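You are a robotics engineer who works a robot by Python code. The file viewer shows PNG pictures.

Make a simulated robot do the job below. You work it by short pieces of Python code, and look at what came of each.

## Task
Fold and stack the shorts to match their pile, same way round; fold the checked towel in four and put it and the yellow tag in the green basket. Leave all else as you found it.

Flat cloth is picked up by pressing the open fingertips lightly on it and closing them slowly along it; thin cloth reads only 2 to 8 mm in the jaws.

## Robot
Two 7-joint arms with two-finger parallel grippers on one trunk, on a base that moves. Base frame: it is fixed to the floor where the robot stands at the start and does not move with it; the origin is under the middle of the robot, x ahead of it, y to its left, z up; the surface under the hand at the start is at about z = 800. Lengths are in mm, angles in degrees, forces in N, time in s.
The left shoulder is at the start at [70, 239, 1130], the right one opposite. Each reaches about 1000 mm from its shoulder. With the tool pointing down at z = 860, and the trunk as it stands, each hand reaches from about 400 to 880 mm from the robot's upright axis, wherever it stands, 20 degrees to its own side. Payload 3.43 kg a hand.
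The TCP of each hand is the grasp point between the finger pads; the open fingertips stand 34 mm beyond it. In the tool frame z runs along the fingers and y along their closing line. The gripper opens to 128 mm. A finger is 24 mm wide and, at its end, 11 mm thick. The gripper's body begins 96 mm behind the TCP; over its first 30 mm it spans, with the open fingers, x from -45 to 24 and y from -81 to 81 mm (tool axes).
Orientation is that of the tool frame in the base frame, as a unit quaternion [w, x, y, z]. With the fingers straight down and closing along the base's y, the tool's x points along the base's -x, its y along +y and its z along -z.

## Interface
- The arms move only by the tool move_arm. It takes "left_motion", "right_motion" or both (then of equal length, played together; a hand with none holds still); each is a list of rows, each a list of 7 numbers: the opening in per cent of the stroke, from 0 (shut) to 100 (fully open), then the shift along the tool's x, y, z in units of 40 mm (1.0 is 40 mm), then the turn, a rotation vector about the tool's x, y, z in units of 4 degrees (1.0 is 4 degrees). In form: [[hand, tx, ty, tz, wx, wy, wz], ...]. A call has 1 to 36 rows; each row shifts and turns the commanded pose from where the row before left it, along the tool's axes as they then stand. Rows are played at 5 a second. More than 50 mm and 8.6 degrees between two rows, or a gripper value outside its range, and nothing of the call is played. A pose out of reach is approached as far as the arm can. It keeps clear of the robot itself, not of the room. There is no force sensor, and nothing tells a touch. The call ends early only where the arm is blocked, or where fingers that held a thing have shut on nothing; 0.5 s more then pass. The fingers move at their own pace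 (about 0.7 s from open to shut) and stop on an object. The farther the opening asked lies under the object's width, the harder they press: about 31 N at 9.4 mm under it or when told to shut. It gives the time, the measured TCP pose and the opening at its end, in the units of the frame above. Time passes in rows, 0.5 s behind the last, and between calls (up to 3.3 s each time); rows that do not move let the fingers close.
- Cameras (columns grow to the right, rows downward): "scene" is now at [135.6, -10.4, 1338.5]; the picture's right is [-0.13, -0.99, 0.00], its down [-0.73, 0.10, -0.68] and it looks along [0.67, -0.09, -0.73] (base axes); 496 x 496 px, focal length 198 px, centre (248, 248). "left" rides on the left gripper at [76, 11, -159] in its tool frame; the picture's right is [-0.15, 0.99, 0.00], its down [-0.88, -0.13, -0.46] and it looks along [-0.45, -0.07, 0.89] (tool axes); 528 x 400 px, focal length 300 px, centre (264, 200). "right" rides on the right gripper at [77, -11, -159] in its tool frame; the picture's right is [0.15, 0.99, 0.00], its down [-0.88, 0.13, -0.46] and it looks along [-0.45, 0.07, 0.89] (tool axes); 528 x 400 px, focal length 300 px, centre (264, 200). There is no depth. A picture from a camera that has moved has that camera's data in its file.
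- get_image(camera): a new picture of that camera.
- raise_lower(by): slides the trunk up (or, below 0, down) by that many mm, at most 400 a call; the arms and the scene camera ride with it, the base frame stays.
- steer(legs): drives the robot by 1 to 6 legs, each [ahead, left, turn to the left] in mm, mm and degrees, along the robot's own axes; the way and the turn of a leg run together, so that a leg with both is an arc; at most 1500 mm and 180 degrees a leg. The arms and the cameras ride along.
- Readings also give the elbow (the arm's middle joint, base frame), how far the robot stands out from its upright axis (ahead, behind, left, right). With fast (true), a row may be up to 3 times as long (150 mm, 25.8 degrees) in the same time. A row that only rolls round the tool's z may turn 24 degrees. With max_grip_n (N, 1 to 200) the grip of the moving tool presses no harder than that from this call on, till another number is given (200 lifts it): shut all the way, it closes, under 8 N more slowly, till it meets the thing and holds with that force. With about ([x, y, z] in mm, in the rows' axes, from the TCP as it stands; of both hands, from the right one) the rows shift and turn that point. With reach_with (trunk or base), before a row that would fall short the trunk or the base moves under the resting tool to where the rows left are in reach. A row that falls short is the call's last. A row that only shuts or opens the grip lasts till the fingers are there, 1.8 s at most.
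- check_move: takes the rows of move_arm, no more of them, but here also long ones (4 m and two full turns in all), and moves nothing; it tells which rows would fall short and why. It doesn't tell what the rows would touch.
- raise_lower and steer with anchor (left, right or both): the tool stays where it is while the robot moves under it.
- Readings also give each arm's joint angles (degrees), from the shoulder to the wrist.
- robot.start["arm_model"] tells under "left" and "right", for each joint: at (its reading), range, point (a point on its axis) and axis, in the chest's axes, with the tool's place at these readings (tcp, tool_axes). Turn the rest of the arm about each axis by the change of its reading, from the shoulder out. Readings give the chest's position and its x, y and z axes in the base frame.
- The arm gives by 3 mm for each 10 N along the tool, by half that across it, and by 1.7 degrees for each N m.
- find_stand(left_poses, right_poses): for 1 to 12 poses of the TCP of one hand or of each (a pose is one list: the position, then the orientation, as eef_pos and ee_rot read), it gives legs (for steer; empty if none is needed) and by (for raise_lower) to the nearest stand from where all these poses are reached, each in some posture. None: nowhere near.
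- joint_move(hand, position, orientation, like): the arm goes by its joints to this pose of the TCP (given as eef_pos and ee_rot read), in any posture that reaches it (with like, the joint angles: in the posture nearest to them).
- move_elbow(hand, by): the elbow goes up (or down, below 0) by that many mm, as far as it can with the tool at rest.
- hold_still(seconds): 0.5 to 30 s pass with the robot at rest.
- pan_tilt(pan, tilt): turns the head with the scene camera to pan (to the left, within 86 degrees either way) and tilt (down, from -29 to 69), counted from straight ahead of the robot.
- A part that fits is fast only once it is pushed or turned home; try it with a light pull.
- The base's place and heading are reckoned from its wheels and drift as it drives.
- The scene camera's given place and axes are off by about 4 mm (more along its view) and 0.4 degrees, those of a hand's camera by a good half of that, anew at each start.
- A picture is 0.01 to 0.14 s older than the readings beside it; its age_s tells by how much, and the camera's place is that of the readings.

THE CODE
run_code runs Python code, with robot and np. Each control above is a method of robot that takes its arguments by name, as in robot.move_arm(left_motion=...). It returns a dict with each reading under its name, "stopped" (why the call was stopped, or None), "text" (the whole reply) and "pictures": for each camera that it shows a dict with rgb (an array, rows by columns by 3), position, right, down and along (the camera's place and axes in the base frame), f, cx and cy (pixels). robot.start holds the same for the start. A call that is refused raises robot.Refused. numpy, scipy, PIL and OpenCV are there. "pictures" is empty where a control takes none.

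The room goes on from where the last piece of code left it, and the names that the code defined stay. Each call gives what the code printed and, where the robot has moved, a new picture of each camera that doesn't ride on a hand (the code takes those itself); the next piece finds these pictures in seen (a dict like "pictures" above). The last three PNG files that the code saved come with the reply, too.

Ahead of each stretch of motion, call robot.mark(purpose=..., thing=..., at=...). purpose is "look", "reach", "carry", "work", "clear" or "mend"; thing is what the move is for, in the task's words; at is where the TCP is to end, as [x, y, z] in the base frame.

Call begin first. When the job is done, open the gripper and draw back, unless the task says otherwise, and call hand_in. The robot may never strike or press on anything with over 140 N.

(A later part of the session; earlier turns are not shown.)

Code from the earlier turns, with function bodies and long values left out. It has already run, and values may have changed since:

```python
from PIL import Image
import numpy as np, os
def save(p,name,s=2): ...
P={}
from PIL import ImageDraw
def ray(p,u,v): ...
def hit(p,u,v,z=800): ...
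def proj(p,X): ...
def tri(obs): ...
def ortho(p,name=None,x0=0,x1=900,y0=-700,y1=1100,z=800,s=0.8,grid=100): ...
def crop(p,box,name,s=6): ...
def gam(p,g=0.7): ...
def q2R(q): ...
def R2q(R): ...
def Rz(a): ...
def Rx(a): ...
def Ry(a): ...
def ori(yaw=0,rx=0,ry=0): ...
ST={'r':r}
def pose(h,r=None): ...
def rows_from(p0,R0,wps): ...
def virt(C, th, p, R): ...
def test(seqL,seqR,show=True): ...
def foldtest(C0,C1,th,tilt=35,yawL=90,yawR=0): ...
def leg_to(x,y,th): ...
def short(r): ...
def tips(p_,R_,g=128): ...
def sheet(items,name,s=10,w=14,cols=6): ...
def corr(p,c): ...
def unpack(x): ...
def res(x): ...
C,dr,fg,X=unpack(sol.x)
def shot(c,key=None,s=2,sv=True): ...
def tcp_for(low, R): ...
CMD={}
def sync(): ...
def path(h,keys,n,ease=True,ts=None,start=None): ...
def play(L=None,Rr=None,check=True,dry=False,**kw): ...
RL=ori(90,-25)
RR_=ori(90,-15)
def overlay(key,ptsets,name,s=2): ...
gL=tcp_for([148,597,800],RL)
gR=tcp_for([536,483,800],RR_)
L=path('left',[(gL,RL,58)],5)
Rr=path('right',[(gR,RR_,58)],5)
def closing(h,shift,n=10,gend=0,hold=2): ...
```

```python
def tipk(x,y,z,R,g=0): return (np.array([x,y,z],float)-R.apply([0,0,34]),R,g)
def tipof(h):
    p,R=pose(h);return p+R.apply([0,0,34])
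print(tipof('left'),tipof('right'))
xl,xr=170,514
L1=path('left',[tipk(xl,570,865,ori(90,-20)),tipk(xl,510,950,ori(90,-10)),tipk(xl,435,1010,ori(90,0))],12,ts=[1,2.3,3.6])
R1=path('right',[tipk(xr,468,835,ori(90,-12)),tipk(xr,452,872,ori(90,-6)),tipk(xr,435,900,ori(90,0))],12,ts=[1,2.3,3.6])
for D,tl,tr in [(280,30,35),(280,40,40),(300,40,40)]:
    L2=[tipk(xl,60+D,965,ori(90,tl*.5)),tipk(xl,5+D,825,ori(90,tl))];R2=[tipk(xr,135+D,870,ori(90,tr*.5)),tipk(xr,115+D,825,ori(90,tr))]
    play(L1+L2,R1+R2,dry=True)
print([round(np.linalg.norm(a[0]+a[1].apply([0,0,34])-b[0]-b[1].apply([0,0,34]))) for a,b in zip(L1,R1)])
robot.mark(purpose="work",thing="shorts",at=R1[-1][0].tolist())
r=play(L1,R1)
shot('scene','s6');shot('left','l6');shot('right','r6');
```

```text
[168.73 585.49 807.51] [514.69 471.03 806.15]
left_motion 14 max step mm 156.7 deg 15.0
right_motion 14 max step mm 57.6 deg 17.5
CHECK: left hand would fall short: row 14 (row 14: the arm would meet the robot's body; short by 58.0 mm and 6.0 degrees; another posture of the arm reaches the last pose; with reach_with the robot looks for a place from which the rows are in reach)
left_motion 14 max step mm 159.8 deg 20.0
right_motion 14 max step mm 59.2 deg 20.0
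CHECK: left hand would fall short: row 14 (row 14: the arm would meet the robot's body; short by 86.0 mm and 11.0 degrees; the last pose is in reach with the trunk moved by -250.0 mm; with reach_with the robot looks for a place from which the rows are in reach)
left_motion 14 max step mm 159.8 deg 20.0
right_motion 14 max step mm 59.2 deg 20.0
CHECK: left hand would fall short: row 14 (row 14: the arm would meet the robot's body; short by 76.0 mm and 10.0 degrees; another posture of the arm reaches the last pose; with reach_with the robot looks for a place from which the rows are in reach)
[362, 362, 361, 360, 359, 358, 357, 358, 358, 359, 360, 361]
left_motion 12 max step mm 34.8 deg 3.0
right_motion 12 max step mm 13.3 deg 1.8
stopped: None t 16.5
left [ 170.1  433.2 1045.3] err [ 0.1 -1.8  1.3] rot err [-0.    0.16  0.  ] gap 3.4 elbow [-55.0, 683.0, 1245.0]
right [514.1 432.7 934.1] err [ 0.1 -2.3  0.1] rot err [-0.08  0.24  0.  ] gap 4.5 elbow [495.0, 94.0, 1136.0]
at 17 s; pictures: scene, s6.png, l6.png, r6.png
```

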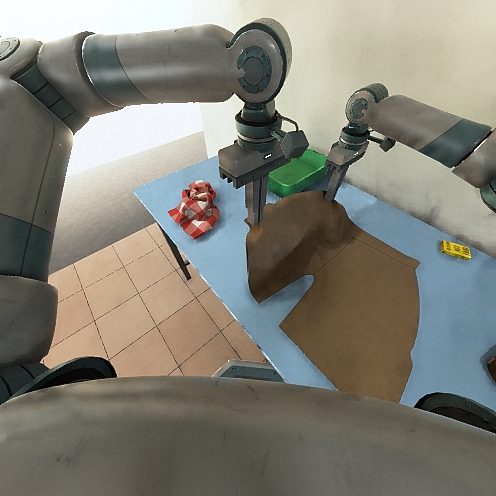

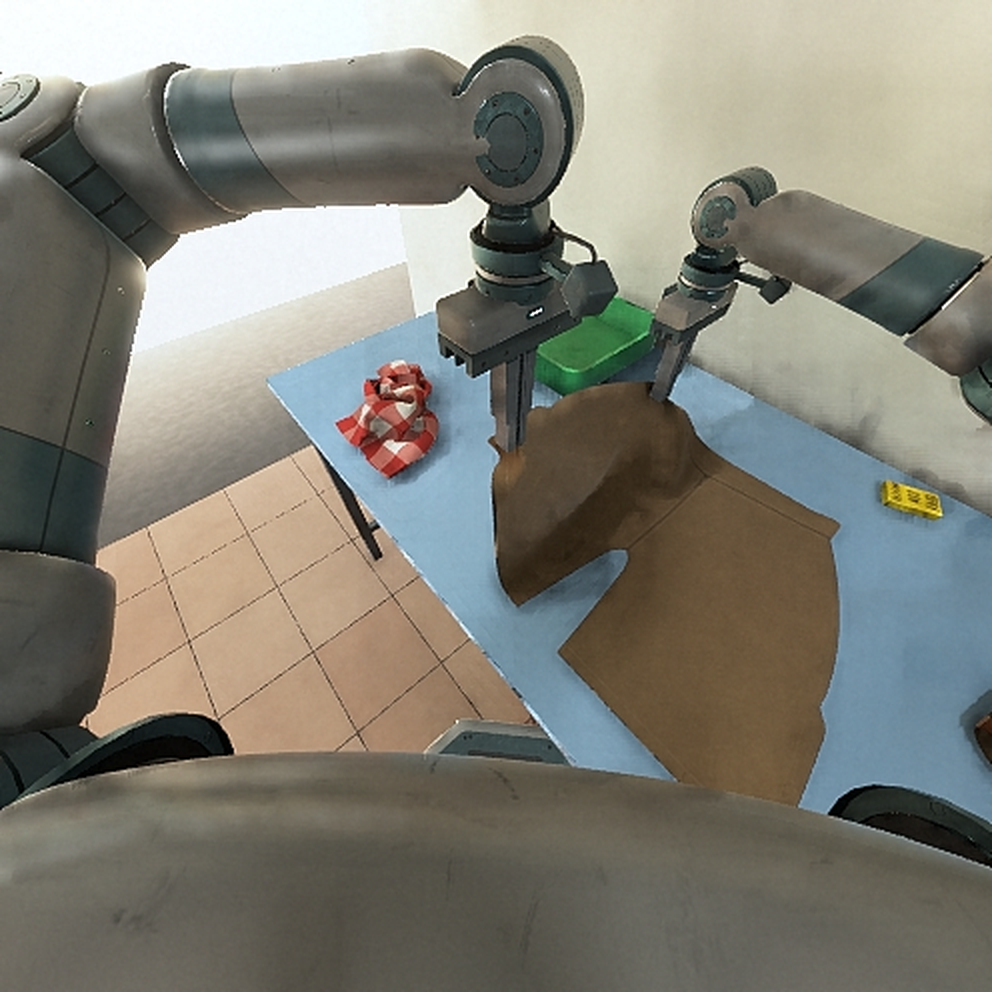

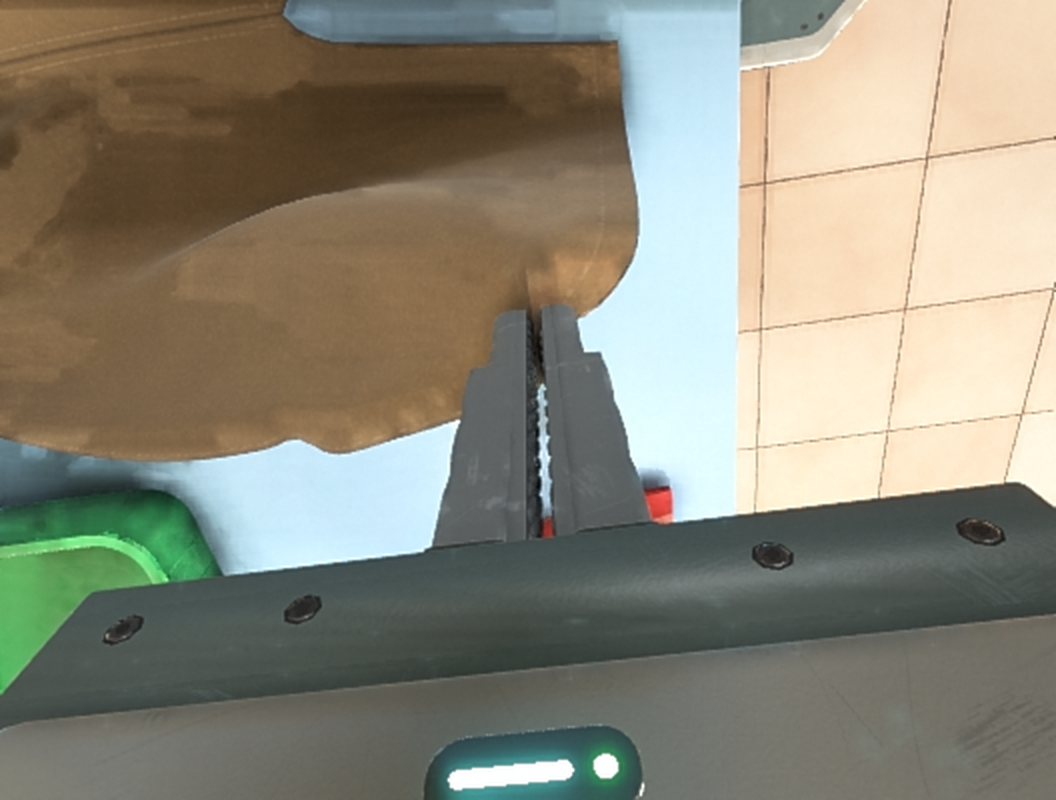

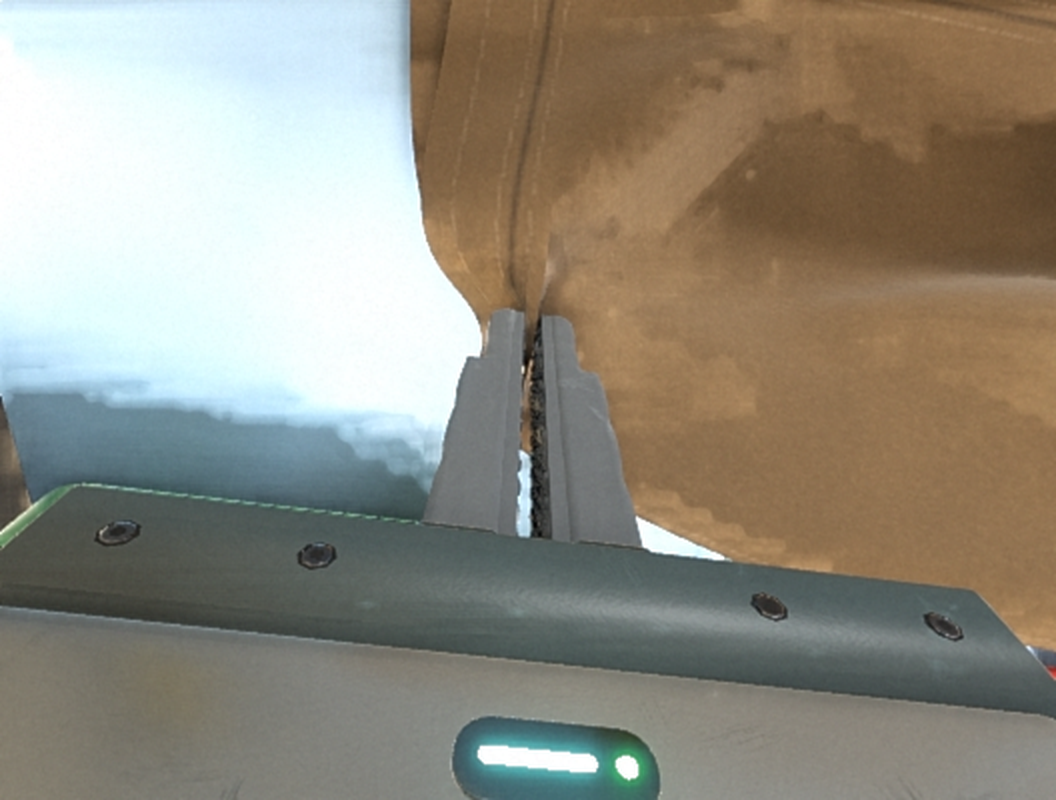

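```python
def vk(C,th,k): 
    p,R=virt(C,th,k[0],k[1]);return (p,R,k[2])
for C1,th in [((-138,-190),44.7),((-170,-190),44.7),((-200,-190),44.7),((-170,-230),44.7),((-200,-230),44.7),((-138,-260),44.7),((-170,-260),44.7),((-200,-150),35),((-180,-200),52)]:
    out=[]
    for t in (15,25,35,45):
        L2=[vk(C1,th,k) for k in [tipk(xl,150,1005,ori(90,0)),tipk(xl,60,965,ori(90,t*.5)),tipk(xl,20,890,ori(90,t*.8)),tipk(xl,5,822,ori(90,t))]]
        R2=[vk(C1,th,k) for k in [tipk(xr,155,900,ori(90,0)),tipk(xr,135,870,ori(90,t*.5)),tipk(xr,120,845,ori(90,t*.8)),tipk(xr,115,822,ori(90,t))]]
        tx=test(L2,R2,False)['text']
        out.append((t,'L' if 'left hand' in tx else '-','R' if 'right hand' in tx else '-'))
    print(C1,th,out)
```

```text
(-138, -190) 44.7 [(15, '-', '-'), (25, 'L', '-'), (35, 'L', '-'), (45, 'L', '-')]
(-170, -190) 44.7 [(15, '-', '-'), (25, '-', '-'), (35, 'L', '-'), (45, 'L', '-')]
(-200, -190) 44.7 [(15, '-', '-'), (25, '-', '-'), (35, '-', '-'), (45, 'L', '-')]
(-170, -230) 44.7 [(15, '-', '-'), (25, '-', '-'), (35, '-', '-'), (45, 'L', '-')]
(-200, -230) 44.7 [(15, '-', '-'), (25, '-', '-'), (35, '-', '-'), (45, '-', '-')]
(-138, -260) 44.7 [(15, '-', '-'), (25, '-', '-'), (35, 'L', '-'), (45, 'L', '-')]
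(-170, -260) 44.7 [(15, '-', '-'), (25, '-', '-'), (35, '-', '-'), (45, 'L', '-')]
(-200, -150) 35 [(15, '-', '-'), (25, 'L', '-'), (35, 'L', '-'), (45, 'L', '-')]
(-180, -200) 52 [(15, '-', '-'), (25, '-', '-'), (35, 'L', '-'), (45, 'L', '-')]
at 17 s; pictures: scene
```

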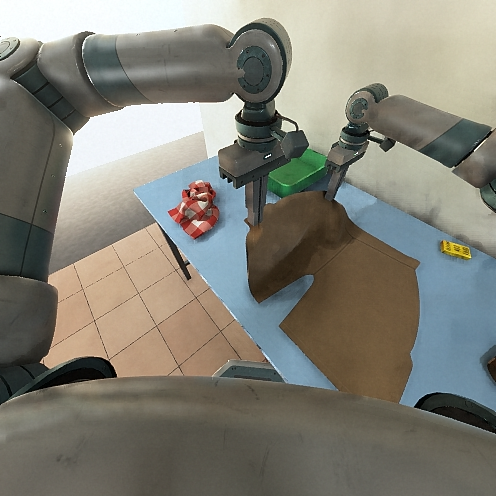

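```python
print('leg foot',hit(P['s2c'],189,279,0))
robot.mark(purpose="work",thing="shorts",at=[514,155,934])
r=robot.steer(legs=[leg_to(-198,75,44.7)],anchor='both');ST['r']=r;short(r)
if not r['stopped']:
    x,y,h=r['robot x, y, heading']
    r=robot.steer(legs=[leg_to(x,y-275,h)]);ST['r']=r;short(r)
sync()
shot('scene','s7');shot('left','l7');shot('right','r7');
```

```text
leg foot [  71.04 1045.76    0.  ]
stopped None | time_s 19.0 | left_eef_pos [168.8, 432.3, 1045.2] | left_ee_rot [-0.001, -0.706, 0.708, 0.001] | left_finger_gap 3.4 | right_eef_pos [511.7, 432.5, 934.8] | right_ee_rot [0.001, -0.706, 0.708, -0.002] | right_finger_gap 4.5 | robot x, y, heading [-196.3, 76.5, 44.8] | chest position [-194.5, 76.5, 1130.0] | left_elbow [-92.0, 644.0, 1237.0] | right_elbow [420.0, 104.0, 1139.0] | 
stopped None | time_s 21.7 | left_eef_pos [166.3, 158.2, 1044.7] | left_ee_rot [-0.001, -0.706, 0.708, 0.001] | left_finger_gap 3.4 | right_eef_pos [509.2, 157.8, 934.1] | right_ee_rot [0.001, -0.706, 0.708, -0.002] | right_finger_gap 4.5 | robot x, y, heading [-199.7, -202.8, 44.2] | chest position [-197.6, -197.2, 1130.0] | left_elbow [-95.0, 369.0, 1237.0] | right_elbow [417.0, -171.0, 1139.0] |
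at 22 s; pictures: scene, s7.png, l7.png, r7.png
```

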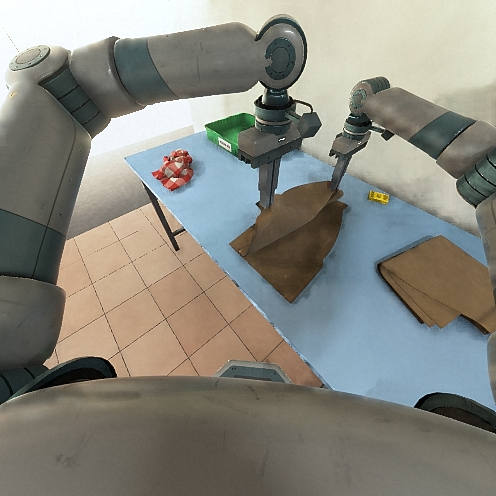

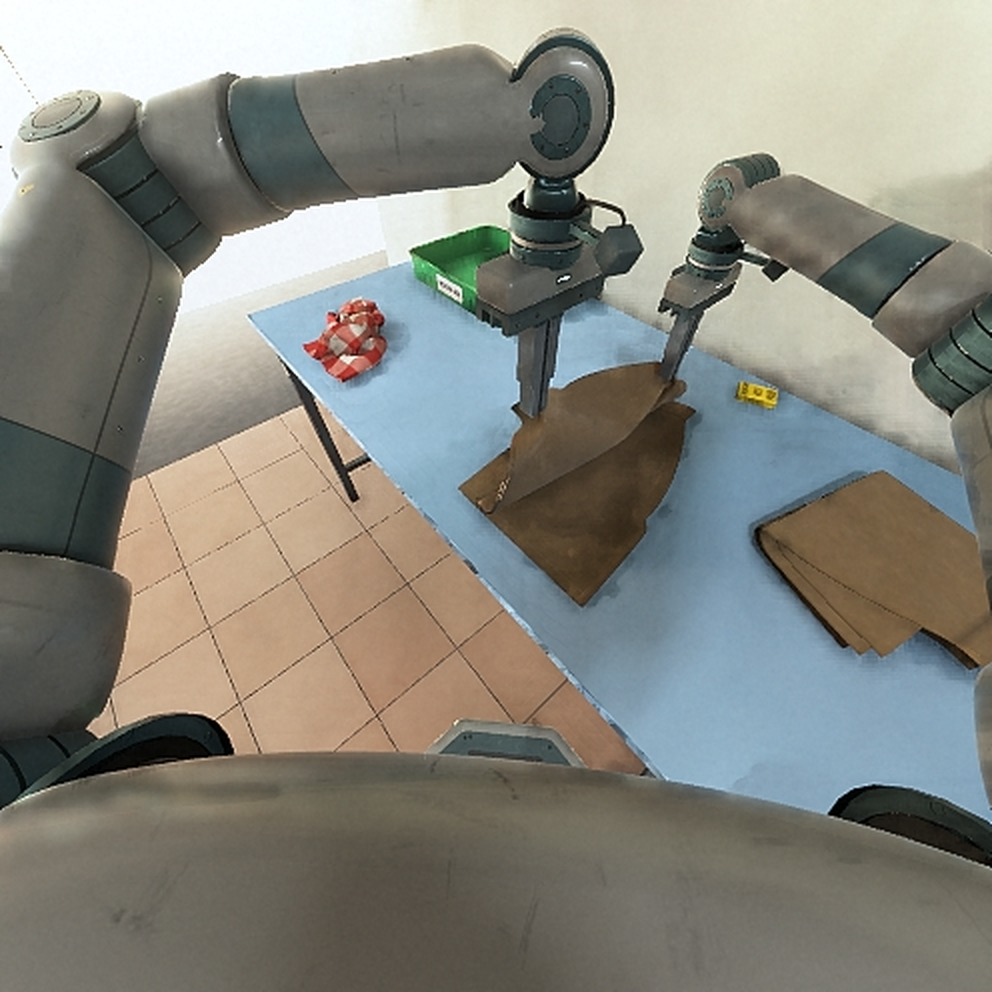

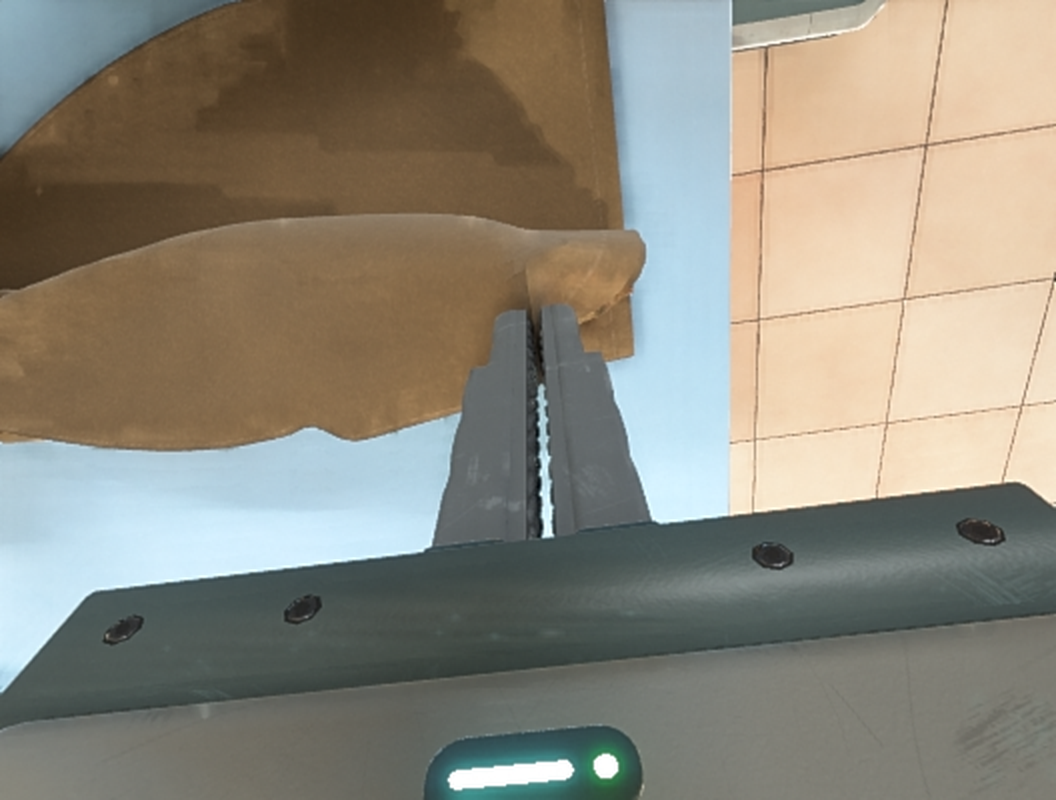

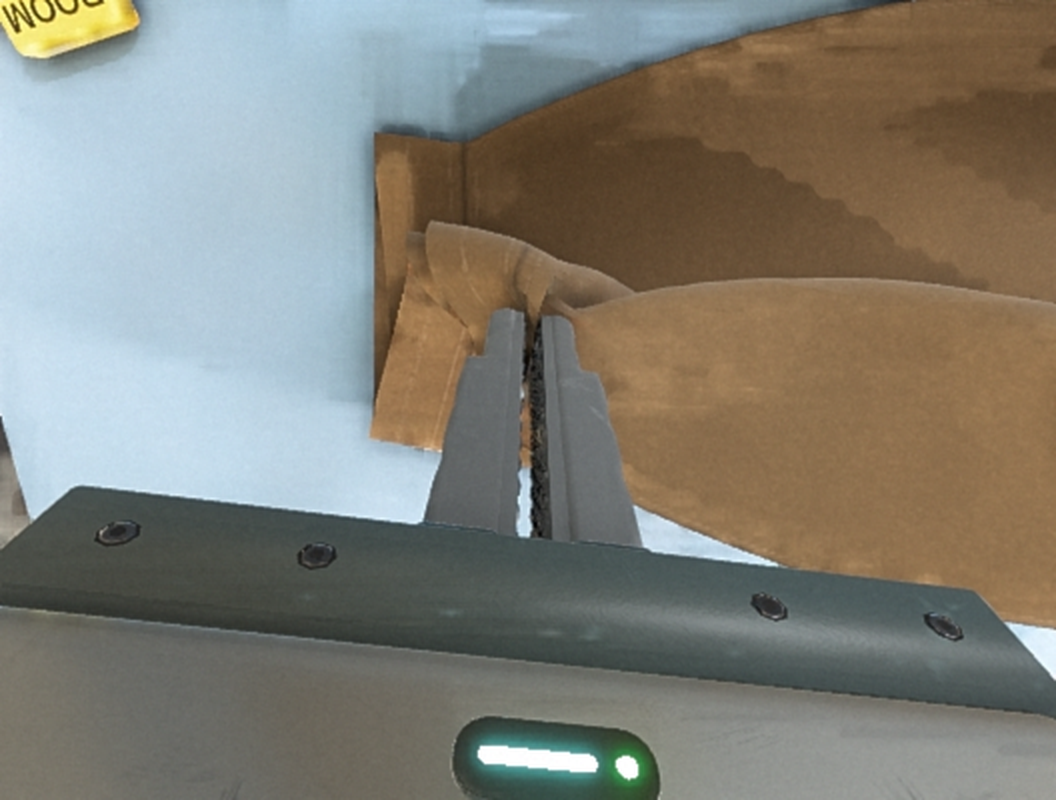

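```python
ortho(P['s7'],'o.png',x0=0,x1=800,y0=-500,y1=500,z=802,s=1.2,grid=50)
crop(gam(P['s7']),(215,165,365,315),'c0.png',7)
print('HR',hit(P['s7'],583/2,606/2,803),'inner base',tri([(P['s7'],458/2,488/2),(P['l7'],634/2,356/2)]),hit(P['l7'],634/2,356/2,803))
print('WR',tri([(P['s7'],696/2,410/2),(P['r7'],375/2,132/2)]),hit(P['r7'],375/2,132/2,808))
print('fold at waist',hit(P['r7'],369/2,437/2,808))
print('notch',tri([(P['s7'],565/2,386/2),(P['l7'],312/2,427/2)]))
print('inner corner flap',hit(P['s7'],488/2,513/2,806),hit(P['s7'],476/2,501/2,806))
```

```text
HR [112.12 -19.56 803.  ] inner base (array([106.42, 260.85, 804.11]), [array([-0.,  0.]), array([-0., -0.])]) [106.27 261.39 803.  ]
WR (array([583.91, 106.39, 808.72]), [array([0.3, 0.1]), array([0.3, 1.2])]) [584.35 105.47 808.  ]
fold at waist [582.71 262.5  808.  ]
notch (array([275.32, 200.49, 966.14]), [array([-0.2, -0.1]), array([-0.6, -0.6])])
inner corner flap [111.27 186.13 806.  ] [111.66 217.86 806.  ]
at 22 s; pictures: o.png, c0.png
```

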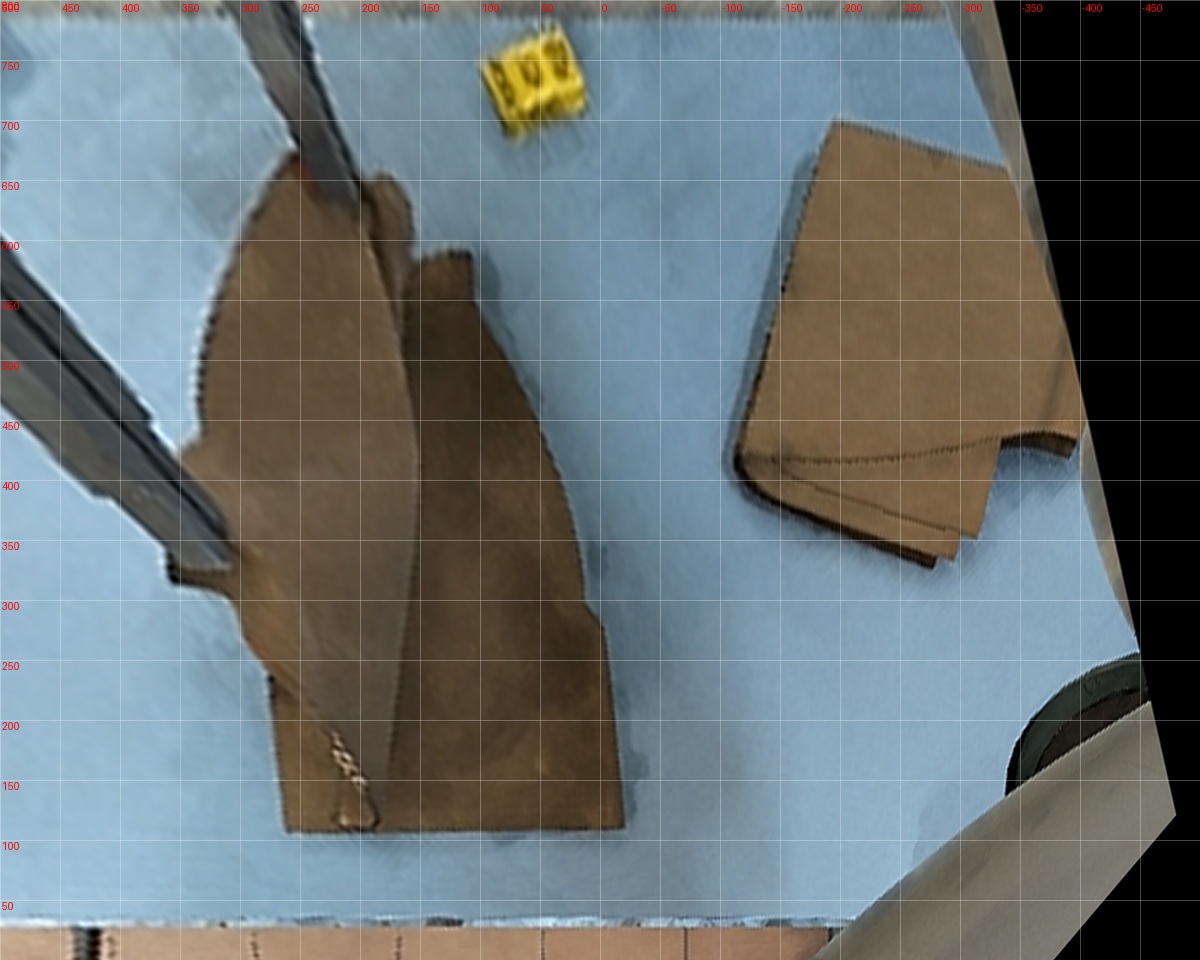

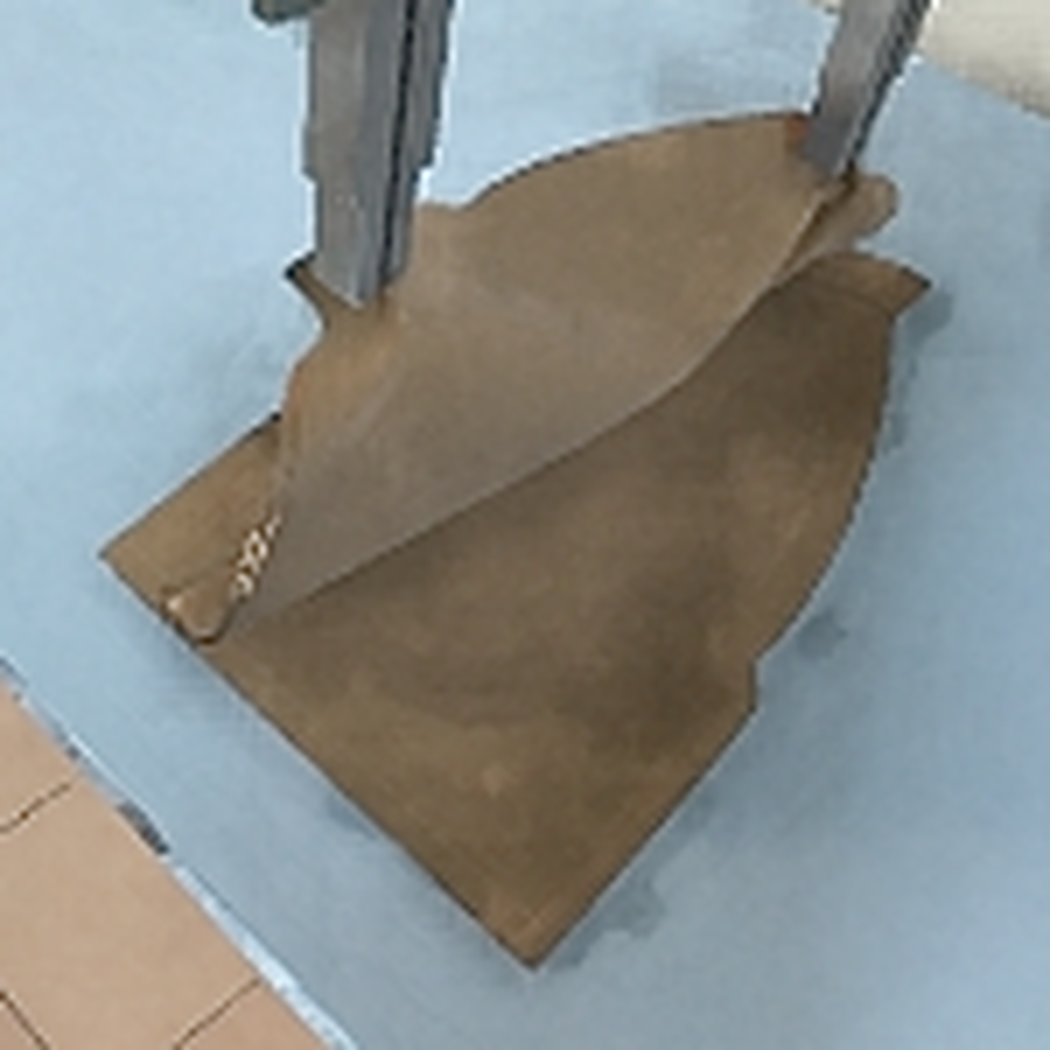

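```python
xl,xr=168,512
L1=path('left',[tipk(xl,195,1015,ori(90,25))],7)
R1=path('right',[tipk(xr,198,900,ori(90,25))],7)
robot.mark(purpose="work",thing="shorts",at=R1[-1][0].tolist())
r=play(L1,R1)
if r:
    shot('scene','s8',sv=False);crop(gam(P['s8']),(200,150,370,320),'c0.png',6);shot('left','l8');shot('right','r8');
```

```text
left_motion 7 max step mm 4.2 deg 4.7
right_motion 7 max step mm 4.9 deg 4.7
stopped: None t 24.6
left [ 166.6  180.2 1045.7] err [-1.4  -0.43 -0.11] rot err [-0.09  0.13 -0.22] gap 3.4 elbow [-72.0, 315.0, 1319.0]
right [512.1 182.6 930.8] err [ 0.1  -1.03 -0.01] rot err [-0.09 -0.06 -0.1 ] gap 4.5 elbow [437.0, -246.0, 1098.0]
at 25 s; pictures: scene, c0.png, l8.png, r8.png
```

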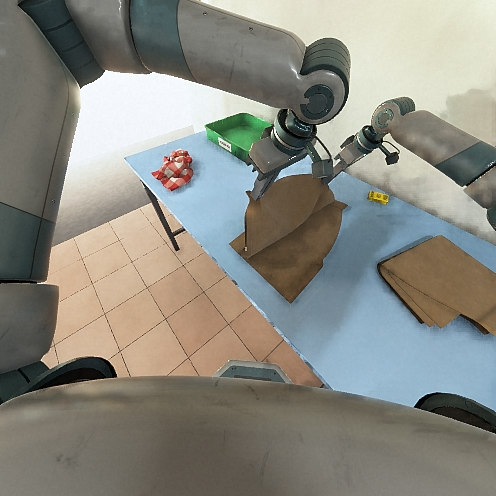

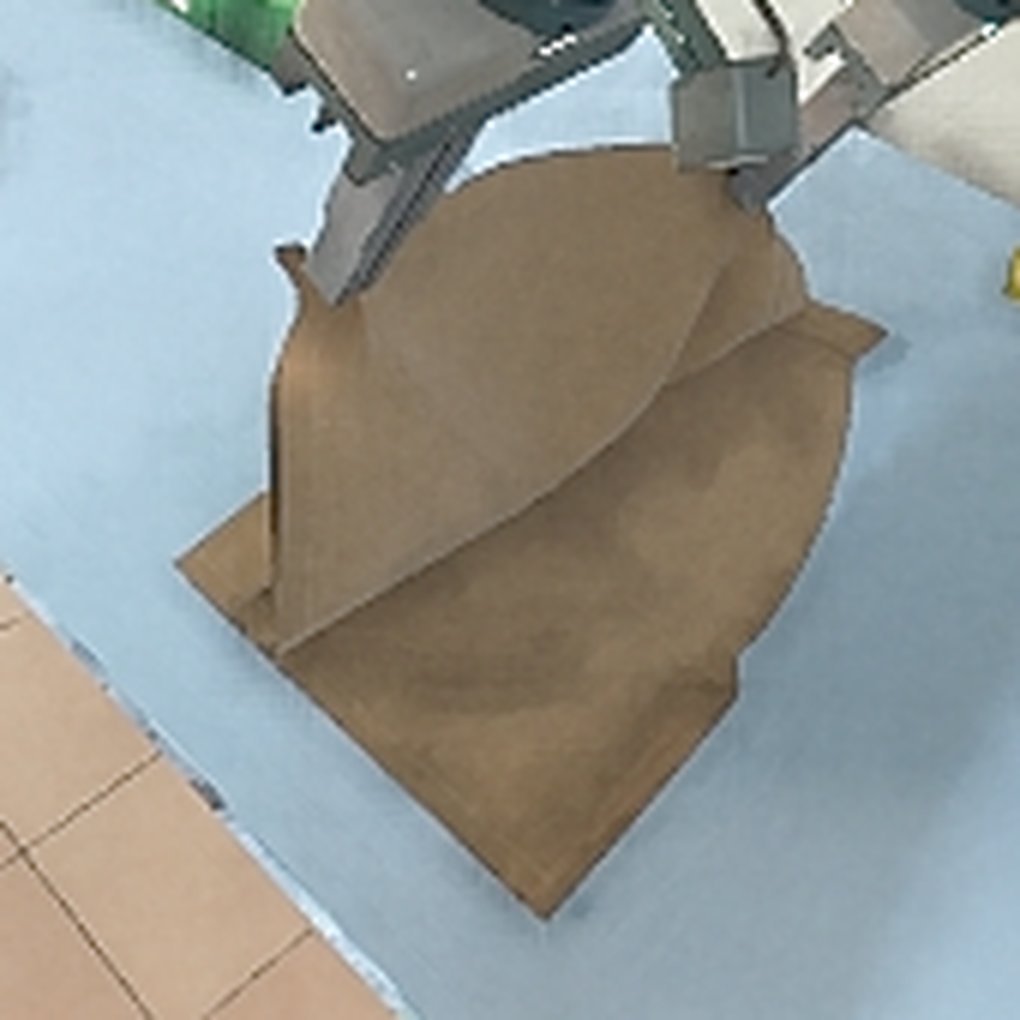

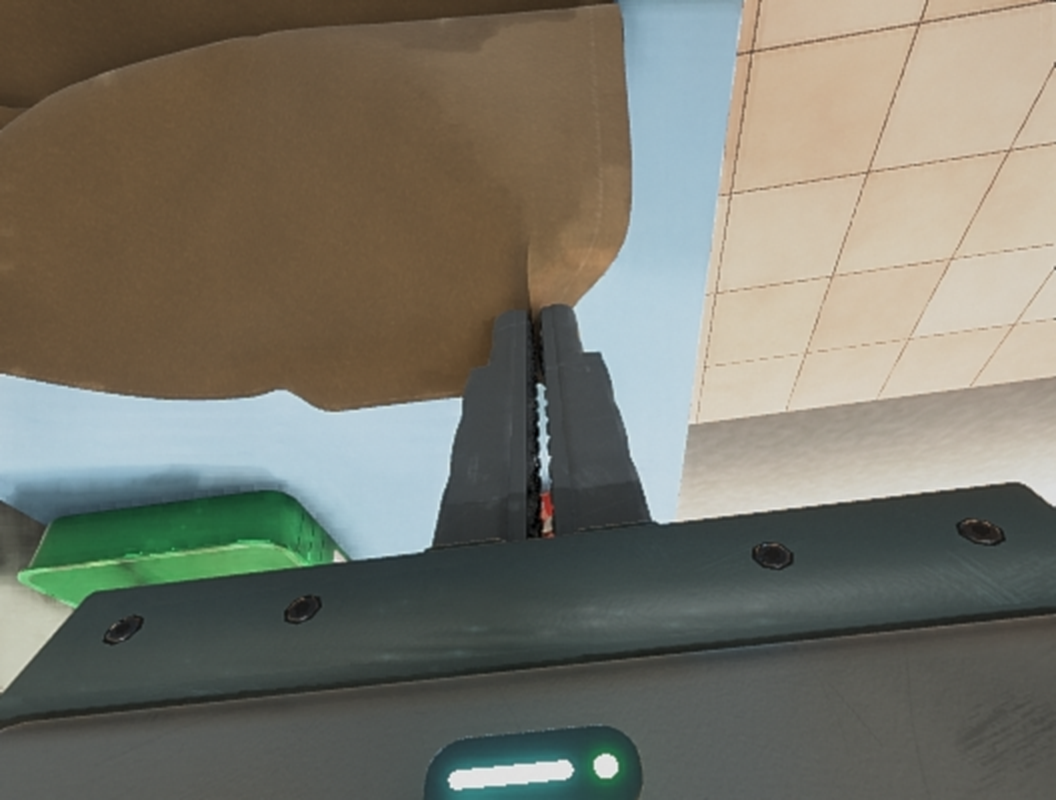

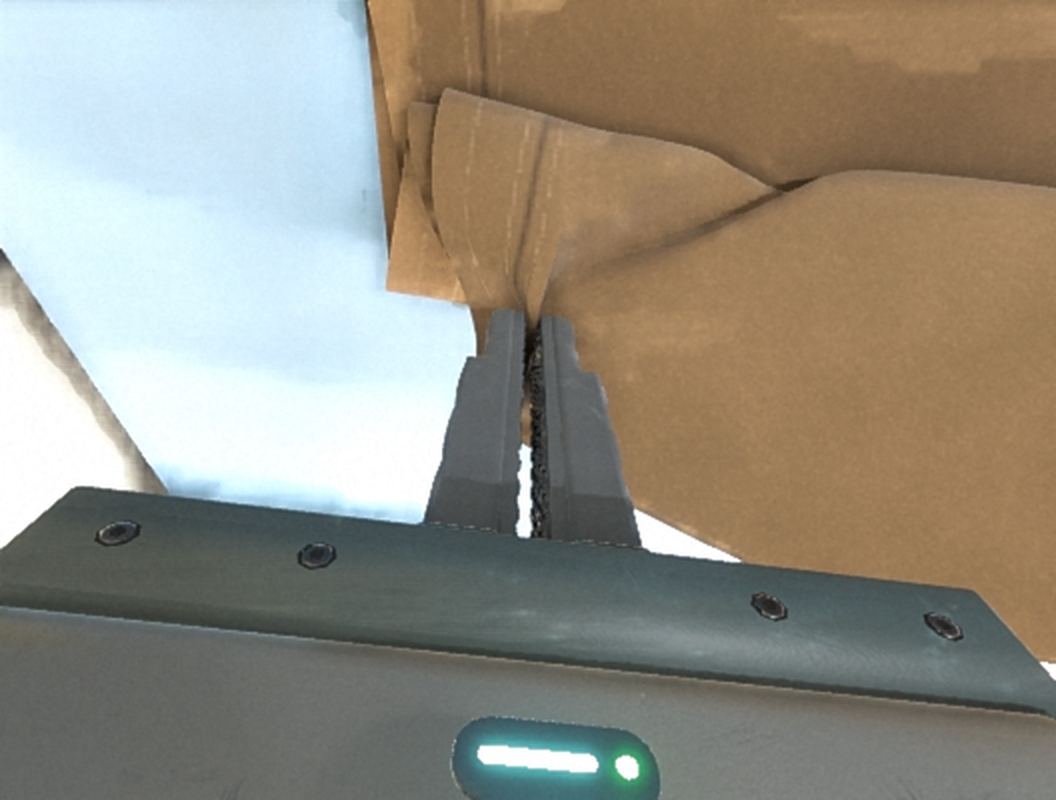

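```python
print('fold at waist',hit(P['r8'],387/2,290/2,808),tri([(P['r8'],387/2,290/2),(P['r7'],369/2,437/2)]))
print('bulge',tri([(P['r8'],445/2,88/2),(P['s8'],200+808/6,150+300/6)]))
print('notch',tri([(P['s8'],200+450/6,150+188/6),(P['l8'],282/2,390/2)]))
print('hem corner',hit(P['s8'],200+278/6,150+655/6,810),hit(P['s8'],200+232/6,150+612/6,808))
print(P['r8']['position'],P['r7']['position'])
crop(gam(P['r8']),(160,20,300,180),'c0.png',6)
crop(gam(P['r7']),(160,80,300,240),'c1.png',6)
```

```text
fold at waist [583.15 268.12 808.  ] (array([578.63, 251.14, 826.02]), [array([-0.1, -0. ]), array([0.1, 0. ])])
bulge (array([553.29, 152.37, 821.45]), [array([-0.1,  1. ]), array([0.1, 0.1])])
notch (array([290.14, 245.72, 975.11]), [array([0. , 0.2]), array([0. , 0.6])])
hem corner [108.72 170.6  810.  ] [108.78 209.96 808.  ]
[ 522.53   44.67 1045.17] [ 518.83   80.78 1096.26]
at 25 s; pictures: c0.png, c1.png
```

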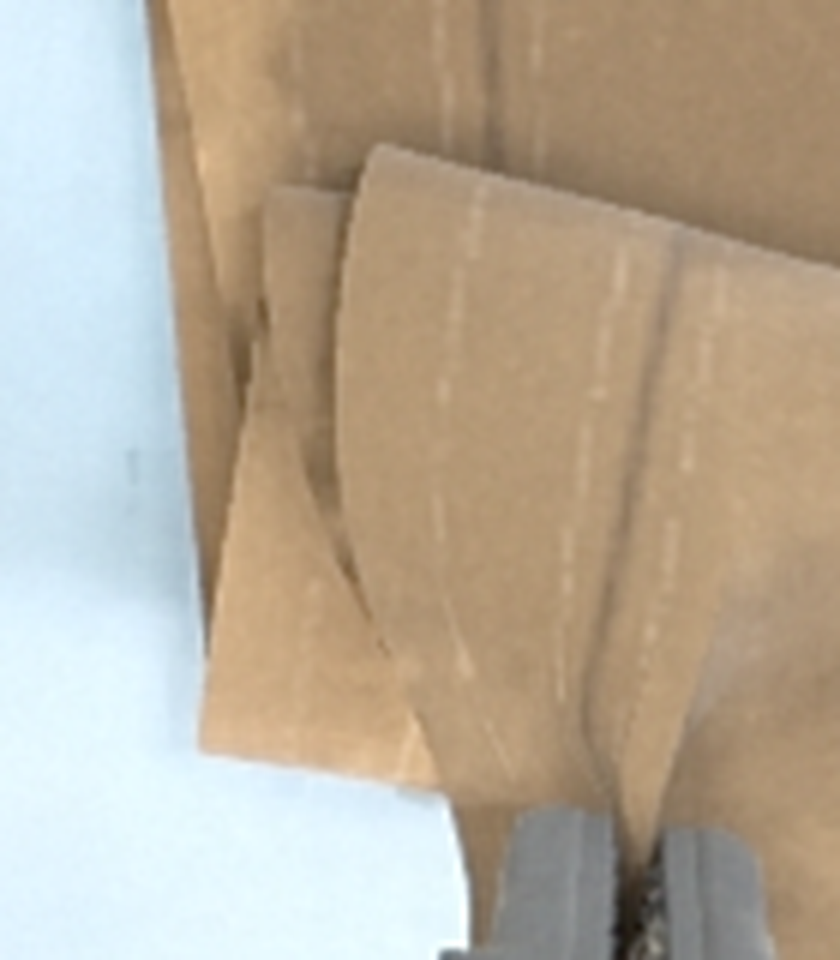

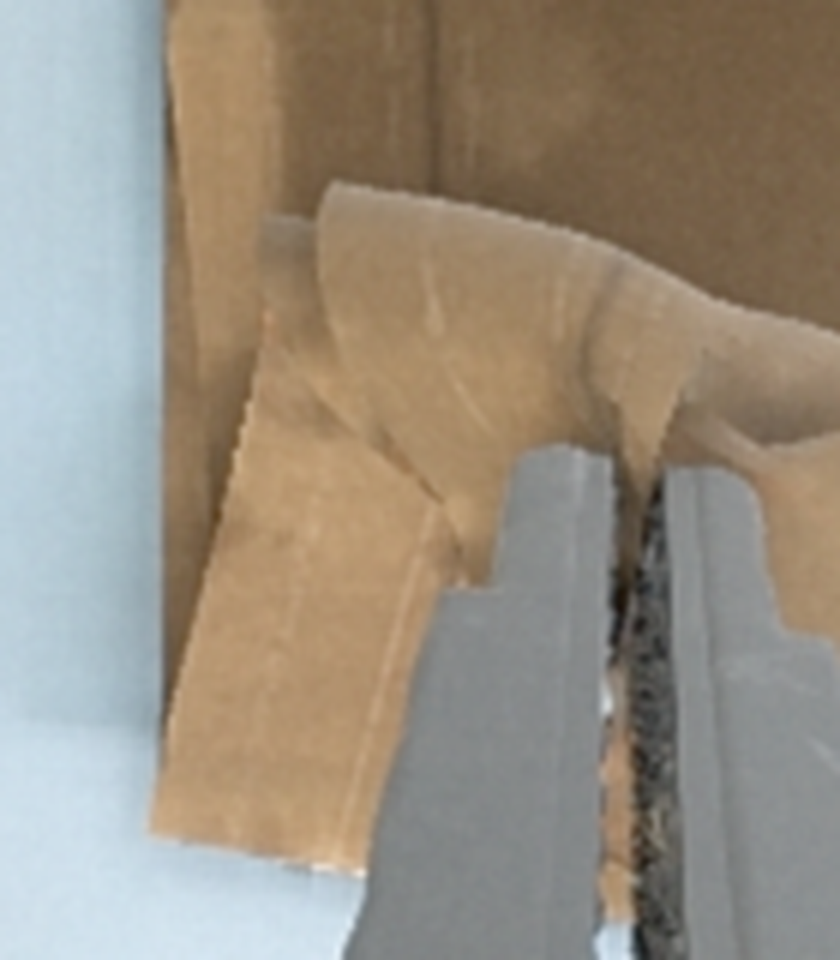

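```python
def exitk(x,y,h,t,g=0):
    R=ori(90,t);return (np.array([x,y,803+h],float)-R.apply([11.5,0,34]),R,g)
L1=path('left',[exitk(xl,270,262,35),exitk(xl,335,282,40)],10)
R1=path('right',[exitk(xr,275,150,35),exitk(xr,345,168,40)],10)
robot.mark(purpose="mend",thing="shorts",at=R1[-1][0].tolist())
r=play(L1,R1)
if r:
    shot('scene','s9',sv=False);crop(gam(P['s9']),(200,140,370,310),'c0.png',6);shot('left','l9');shot('right','r9');
```

```text
left_motion 10 max step mm 20.8 deg 2.2
right_motion 10 max step mm 21.7 deg 2.2
stopped: None t 27.4
left [ 166.1  322.2 1118.6] err [-1.9   0.25  0.16] rot err [-0.13 -0.07 -0.28] gap 3.4 elbow [-131.0, 328.0, 1363.0]
right [ 511.6  331.8 1004.3] err [-0.4  -0.15 -0.14] rot err [-0.16 -0.15 -0.06] gap 4.5 elbow [401.0, -136.0, 1114.0]
at 28 s; pictures: scene, c0.png, l9.png, r9.png
```

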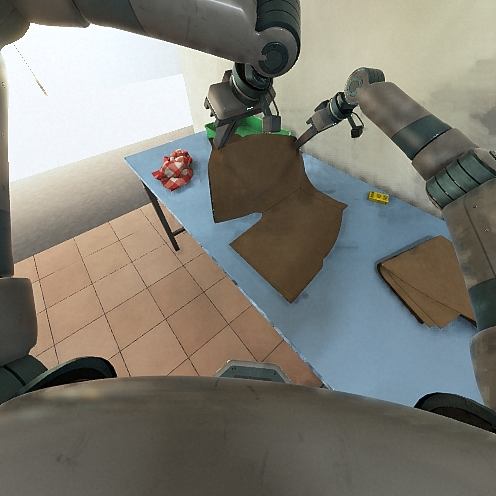

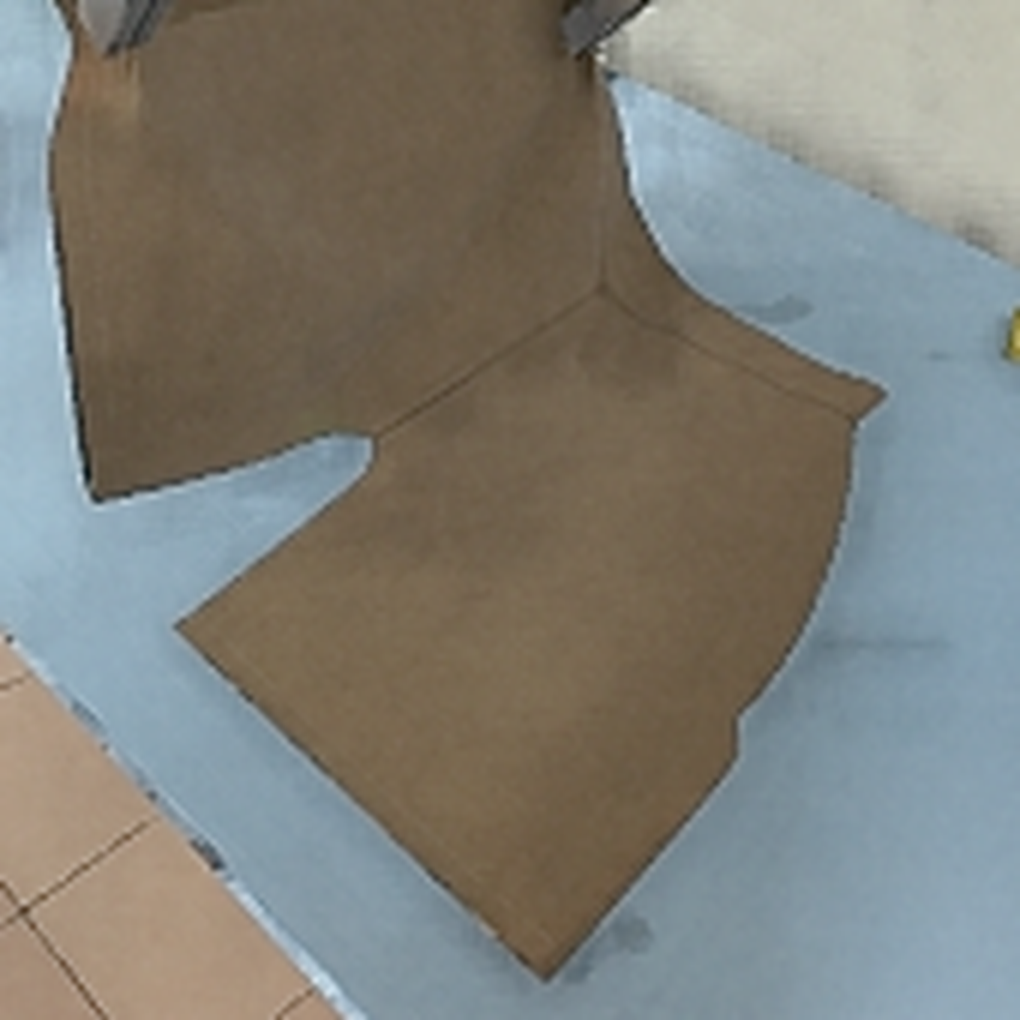

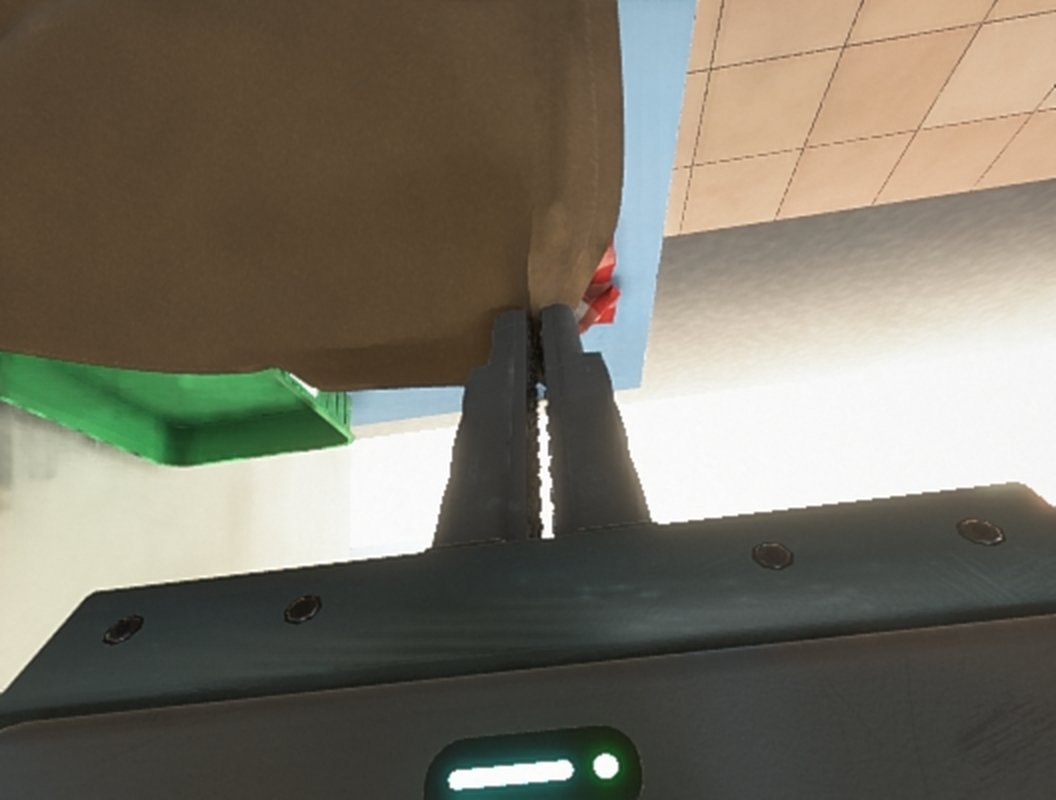

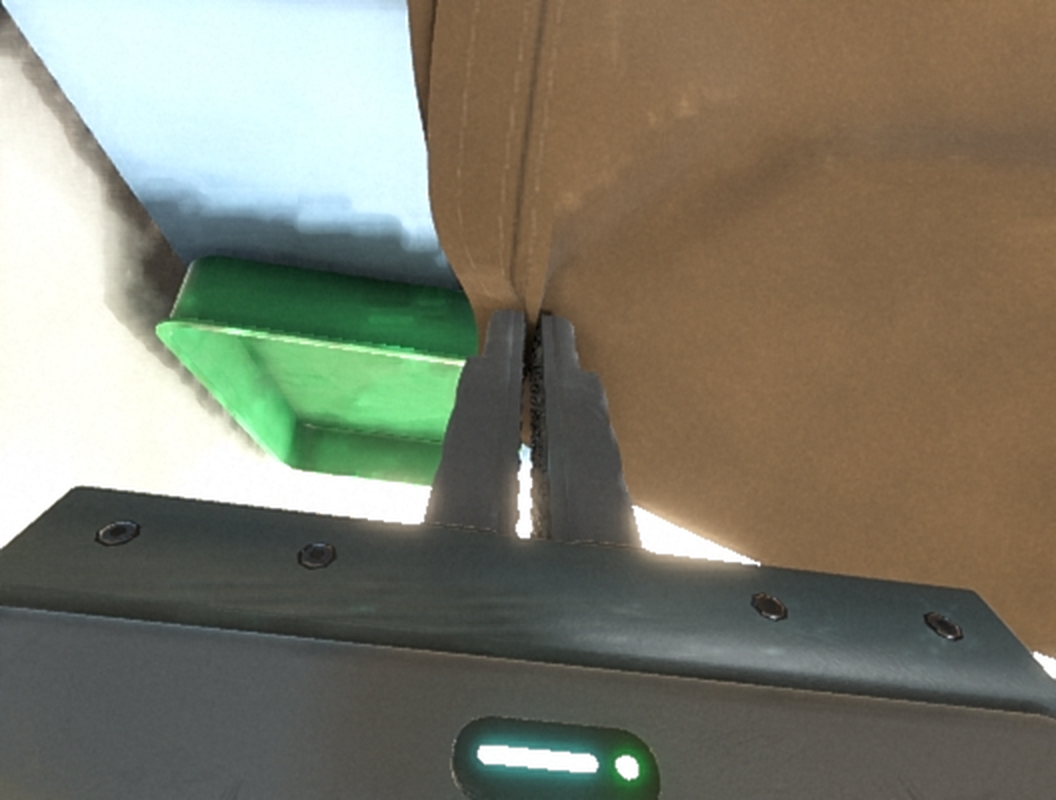

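```python
def hitx(p,u,v,x):
    d=ray(p,u,v);return p['position']+d*(x-p['position'][0])/d[0]
print('T',hitx(P['s9'],200+603/6,140+287/6,522),'CR',hitx(P['s9'],200+372/6,140+441/6,296),'inner corner',hitx(P['s9'],200+93/6,140+502/6,110))
print('base',hit(P['s9'],200+175/6,140+627/6,803),hit(P['s9'],200+545/6,140+982/6,803),hit(P['s9'],200+888/6,140+395/6,808),hit(P['s9'],200+738/6,140+717/6,803))
```

```text
T [522.   300.89 814.1 ] CR [296.   299.32 803.62] inner corner [110.   338.18 841.37]
base [106.26 259.93 803.  ] [109.53 -19.67 803.  ] [581.39 105.08 808.  ] [298.63  13.   803.  ]
at 28 s; pictures: none, as the robot has not moved
```

```python
def pairk(a,b,t,dist=362,xm=340):
    dx=np.sqrt(dist**2-(a[0]-b[0])**2-(a[1]-b[1])**2)
    return exitk(xm-dx/2,*a,t),exitk(xm+dx/2,*b,t)
K=[pairk((290,266),(300,163),40),pairk((238,228),(268,138),40),pairk((150,138),(222,88),38),pairk((95,78),(195,55),36)]
ts=[45,105,225,305]
L1=path('left',[k[0] for k in K],18,ts=ts);R1=path('right',[k[1] for k in K],18,ts=ts)
robot.mark(purpose="work",thing="shorts",at=R1[-1][0].tolist())
r=play(L1,R1)
if r:
    shot('scene','s10',sv=False);crop(gam(P['s10']),(200,150,370,320),'c0.png',6);shot('left','l10');shot('right','r10');
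```

```text
left_motion 18 max step mm 23.4 deg 0.5
right_motion 18 max step mm 13.9 deg 0.5
stopped: None t 32.4
left [165.5  83.9 915.3] err [-0.92 -0.42  0.03] rot err [-0.26 -0.15 -0.05] gap 3.4 elbow [36.1, 211.0, 1275.0]
right [513.2 183.5 892.3] err [-0.38 -0.82  0.03] rot err [-0.    0.05  0.1 ] gap 4.5 elbow [437.0, -286.0, 1056.0]
at 33 s; pictures: scene, c0.png, l10.png, r10.png
```

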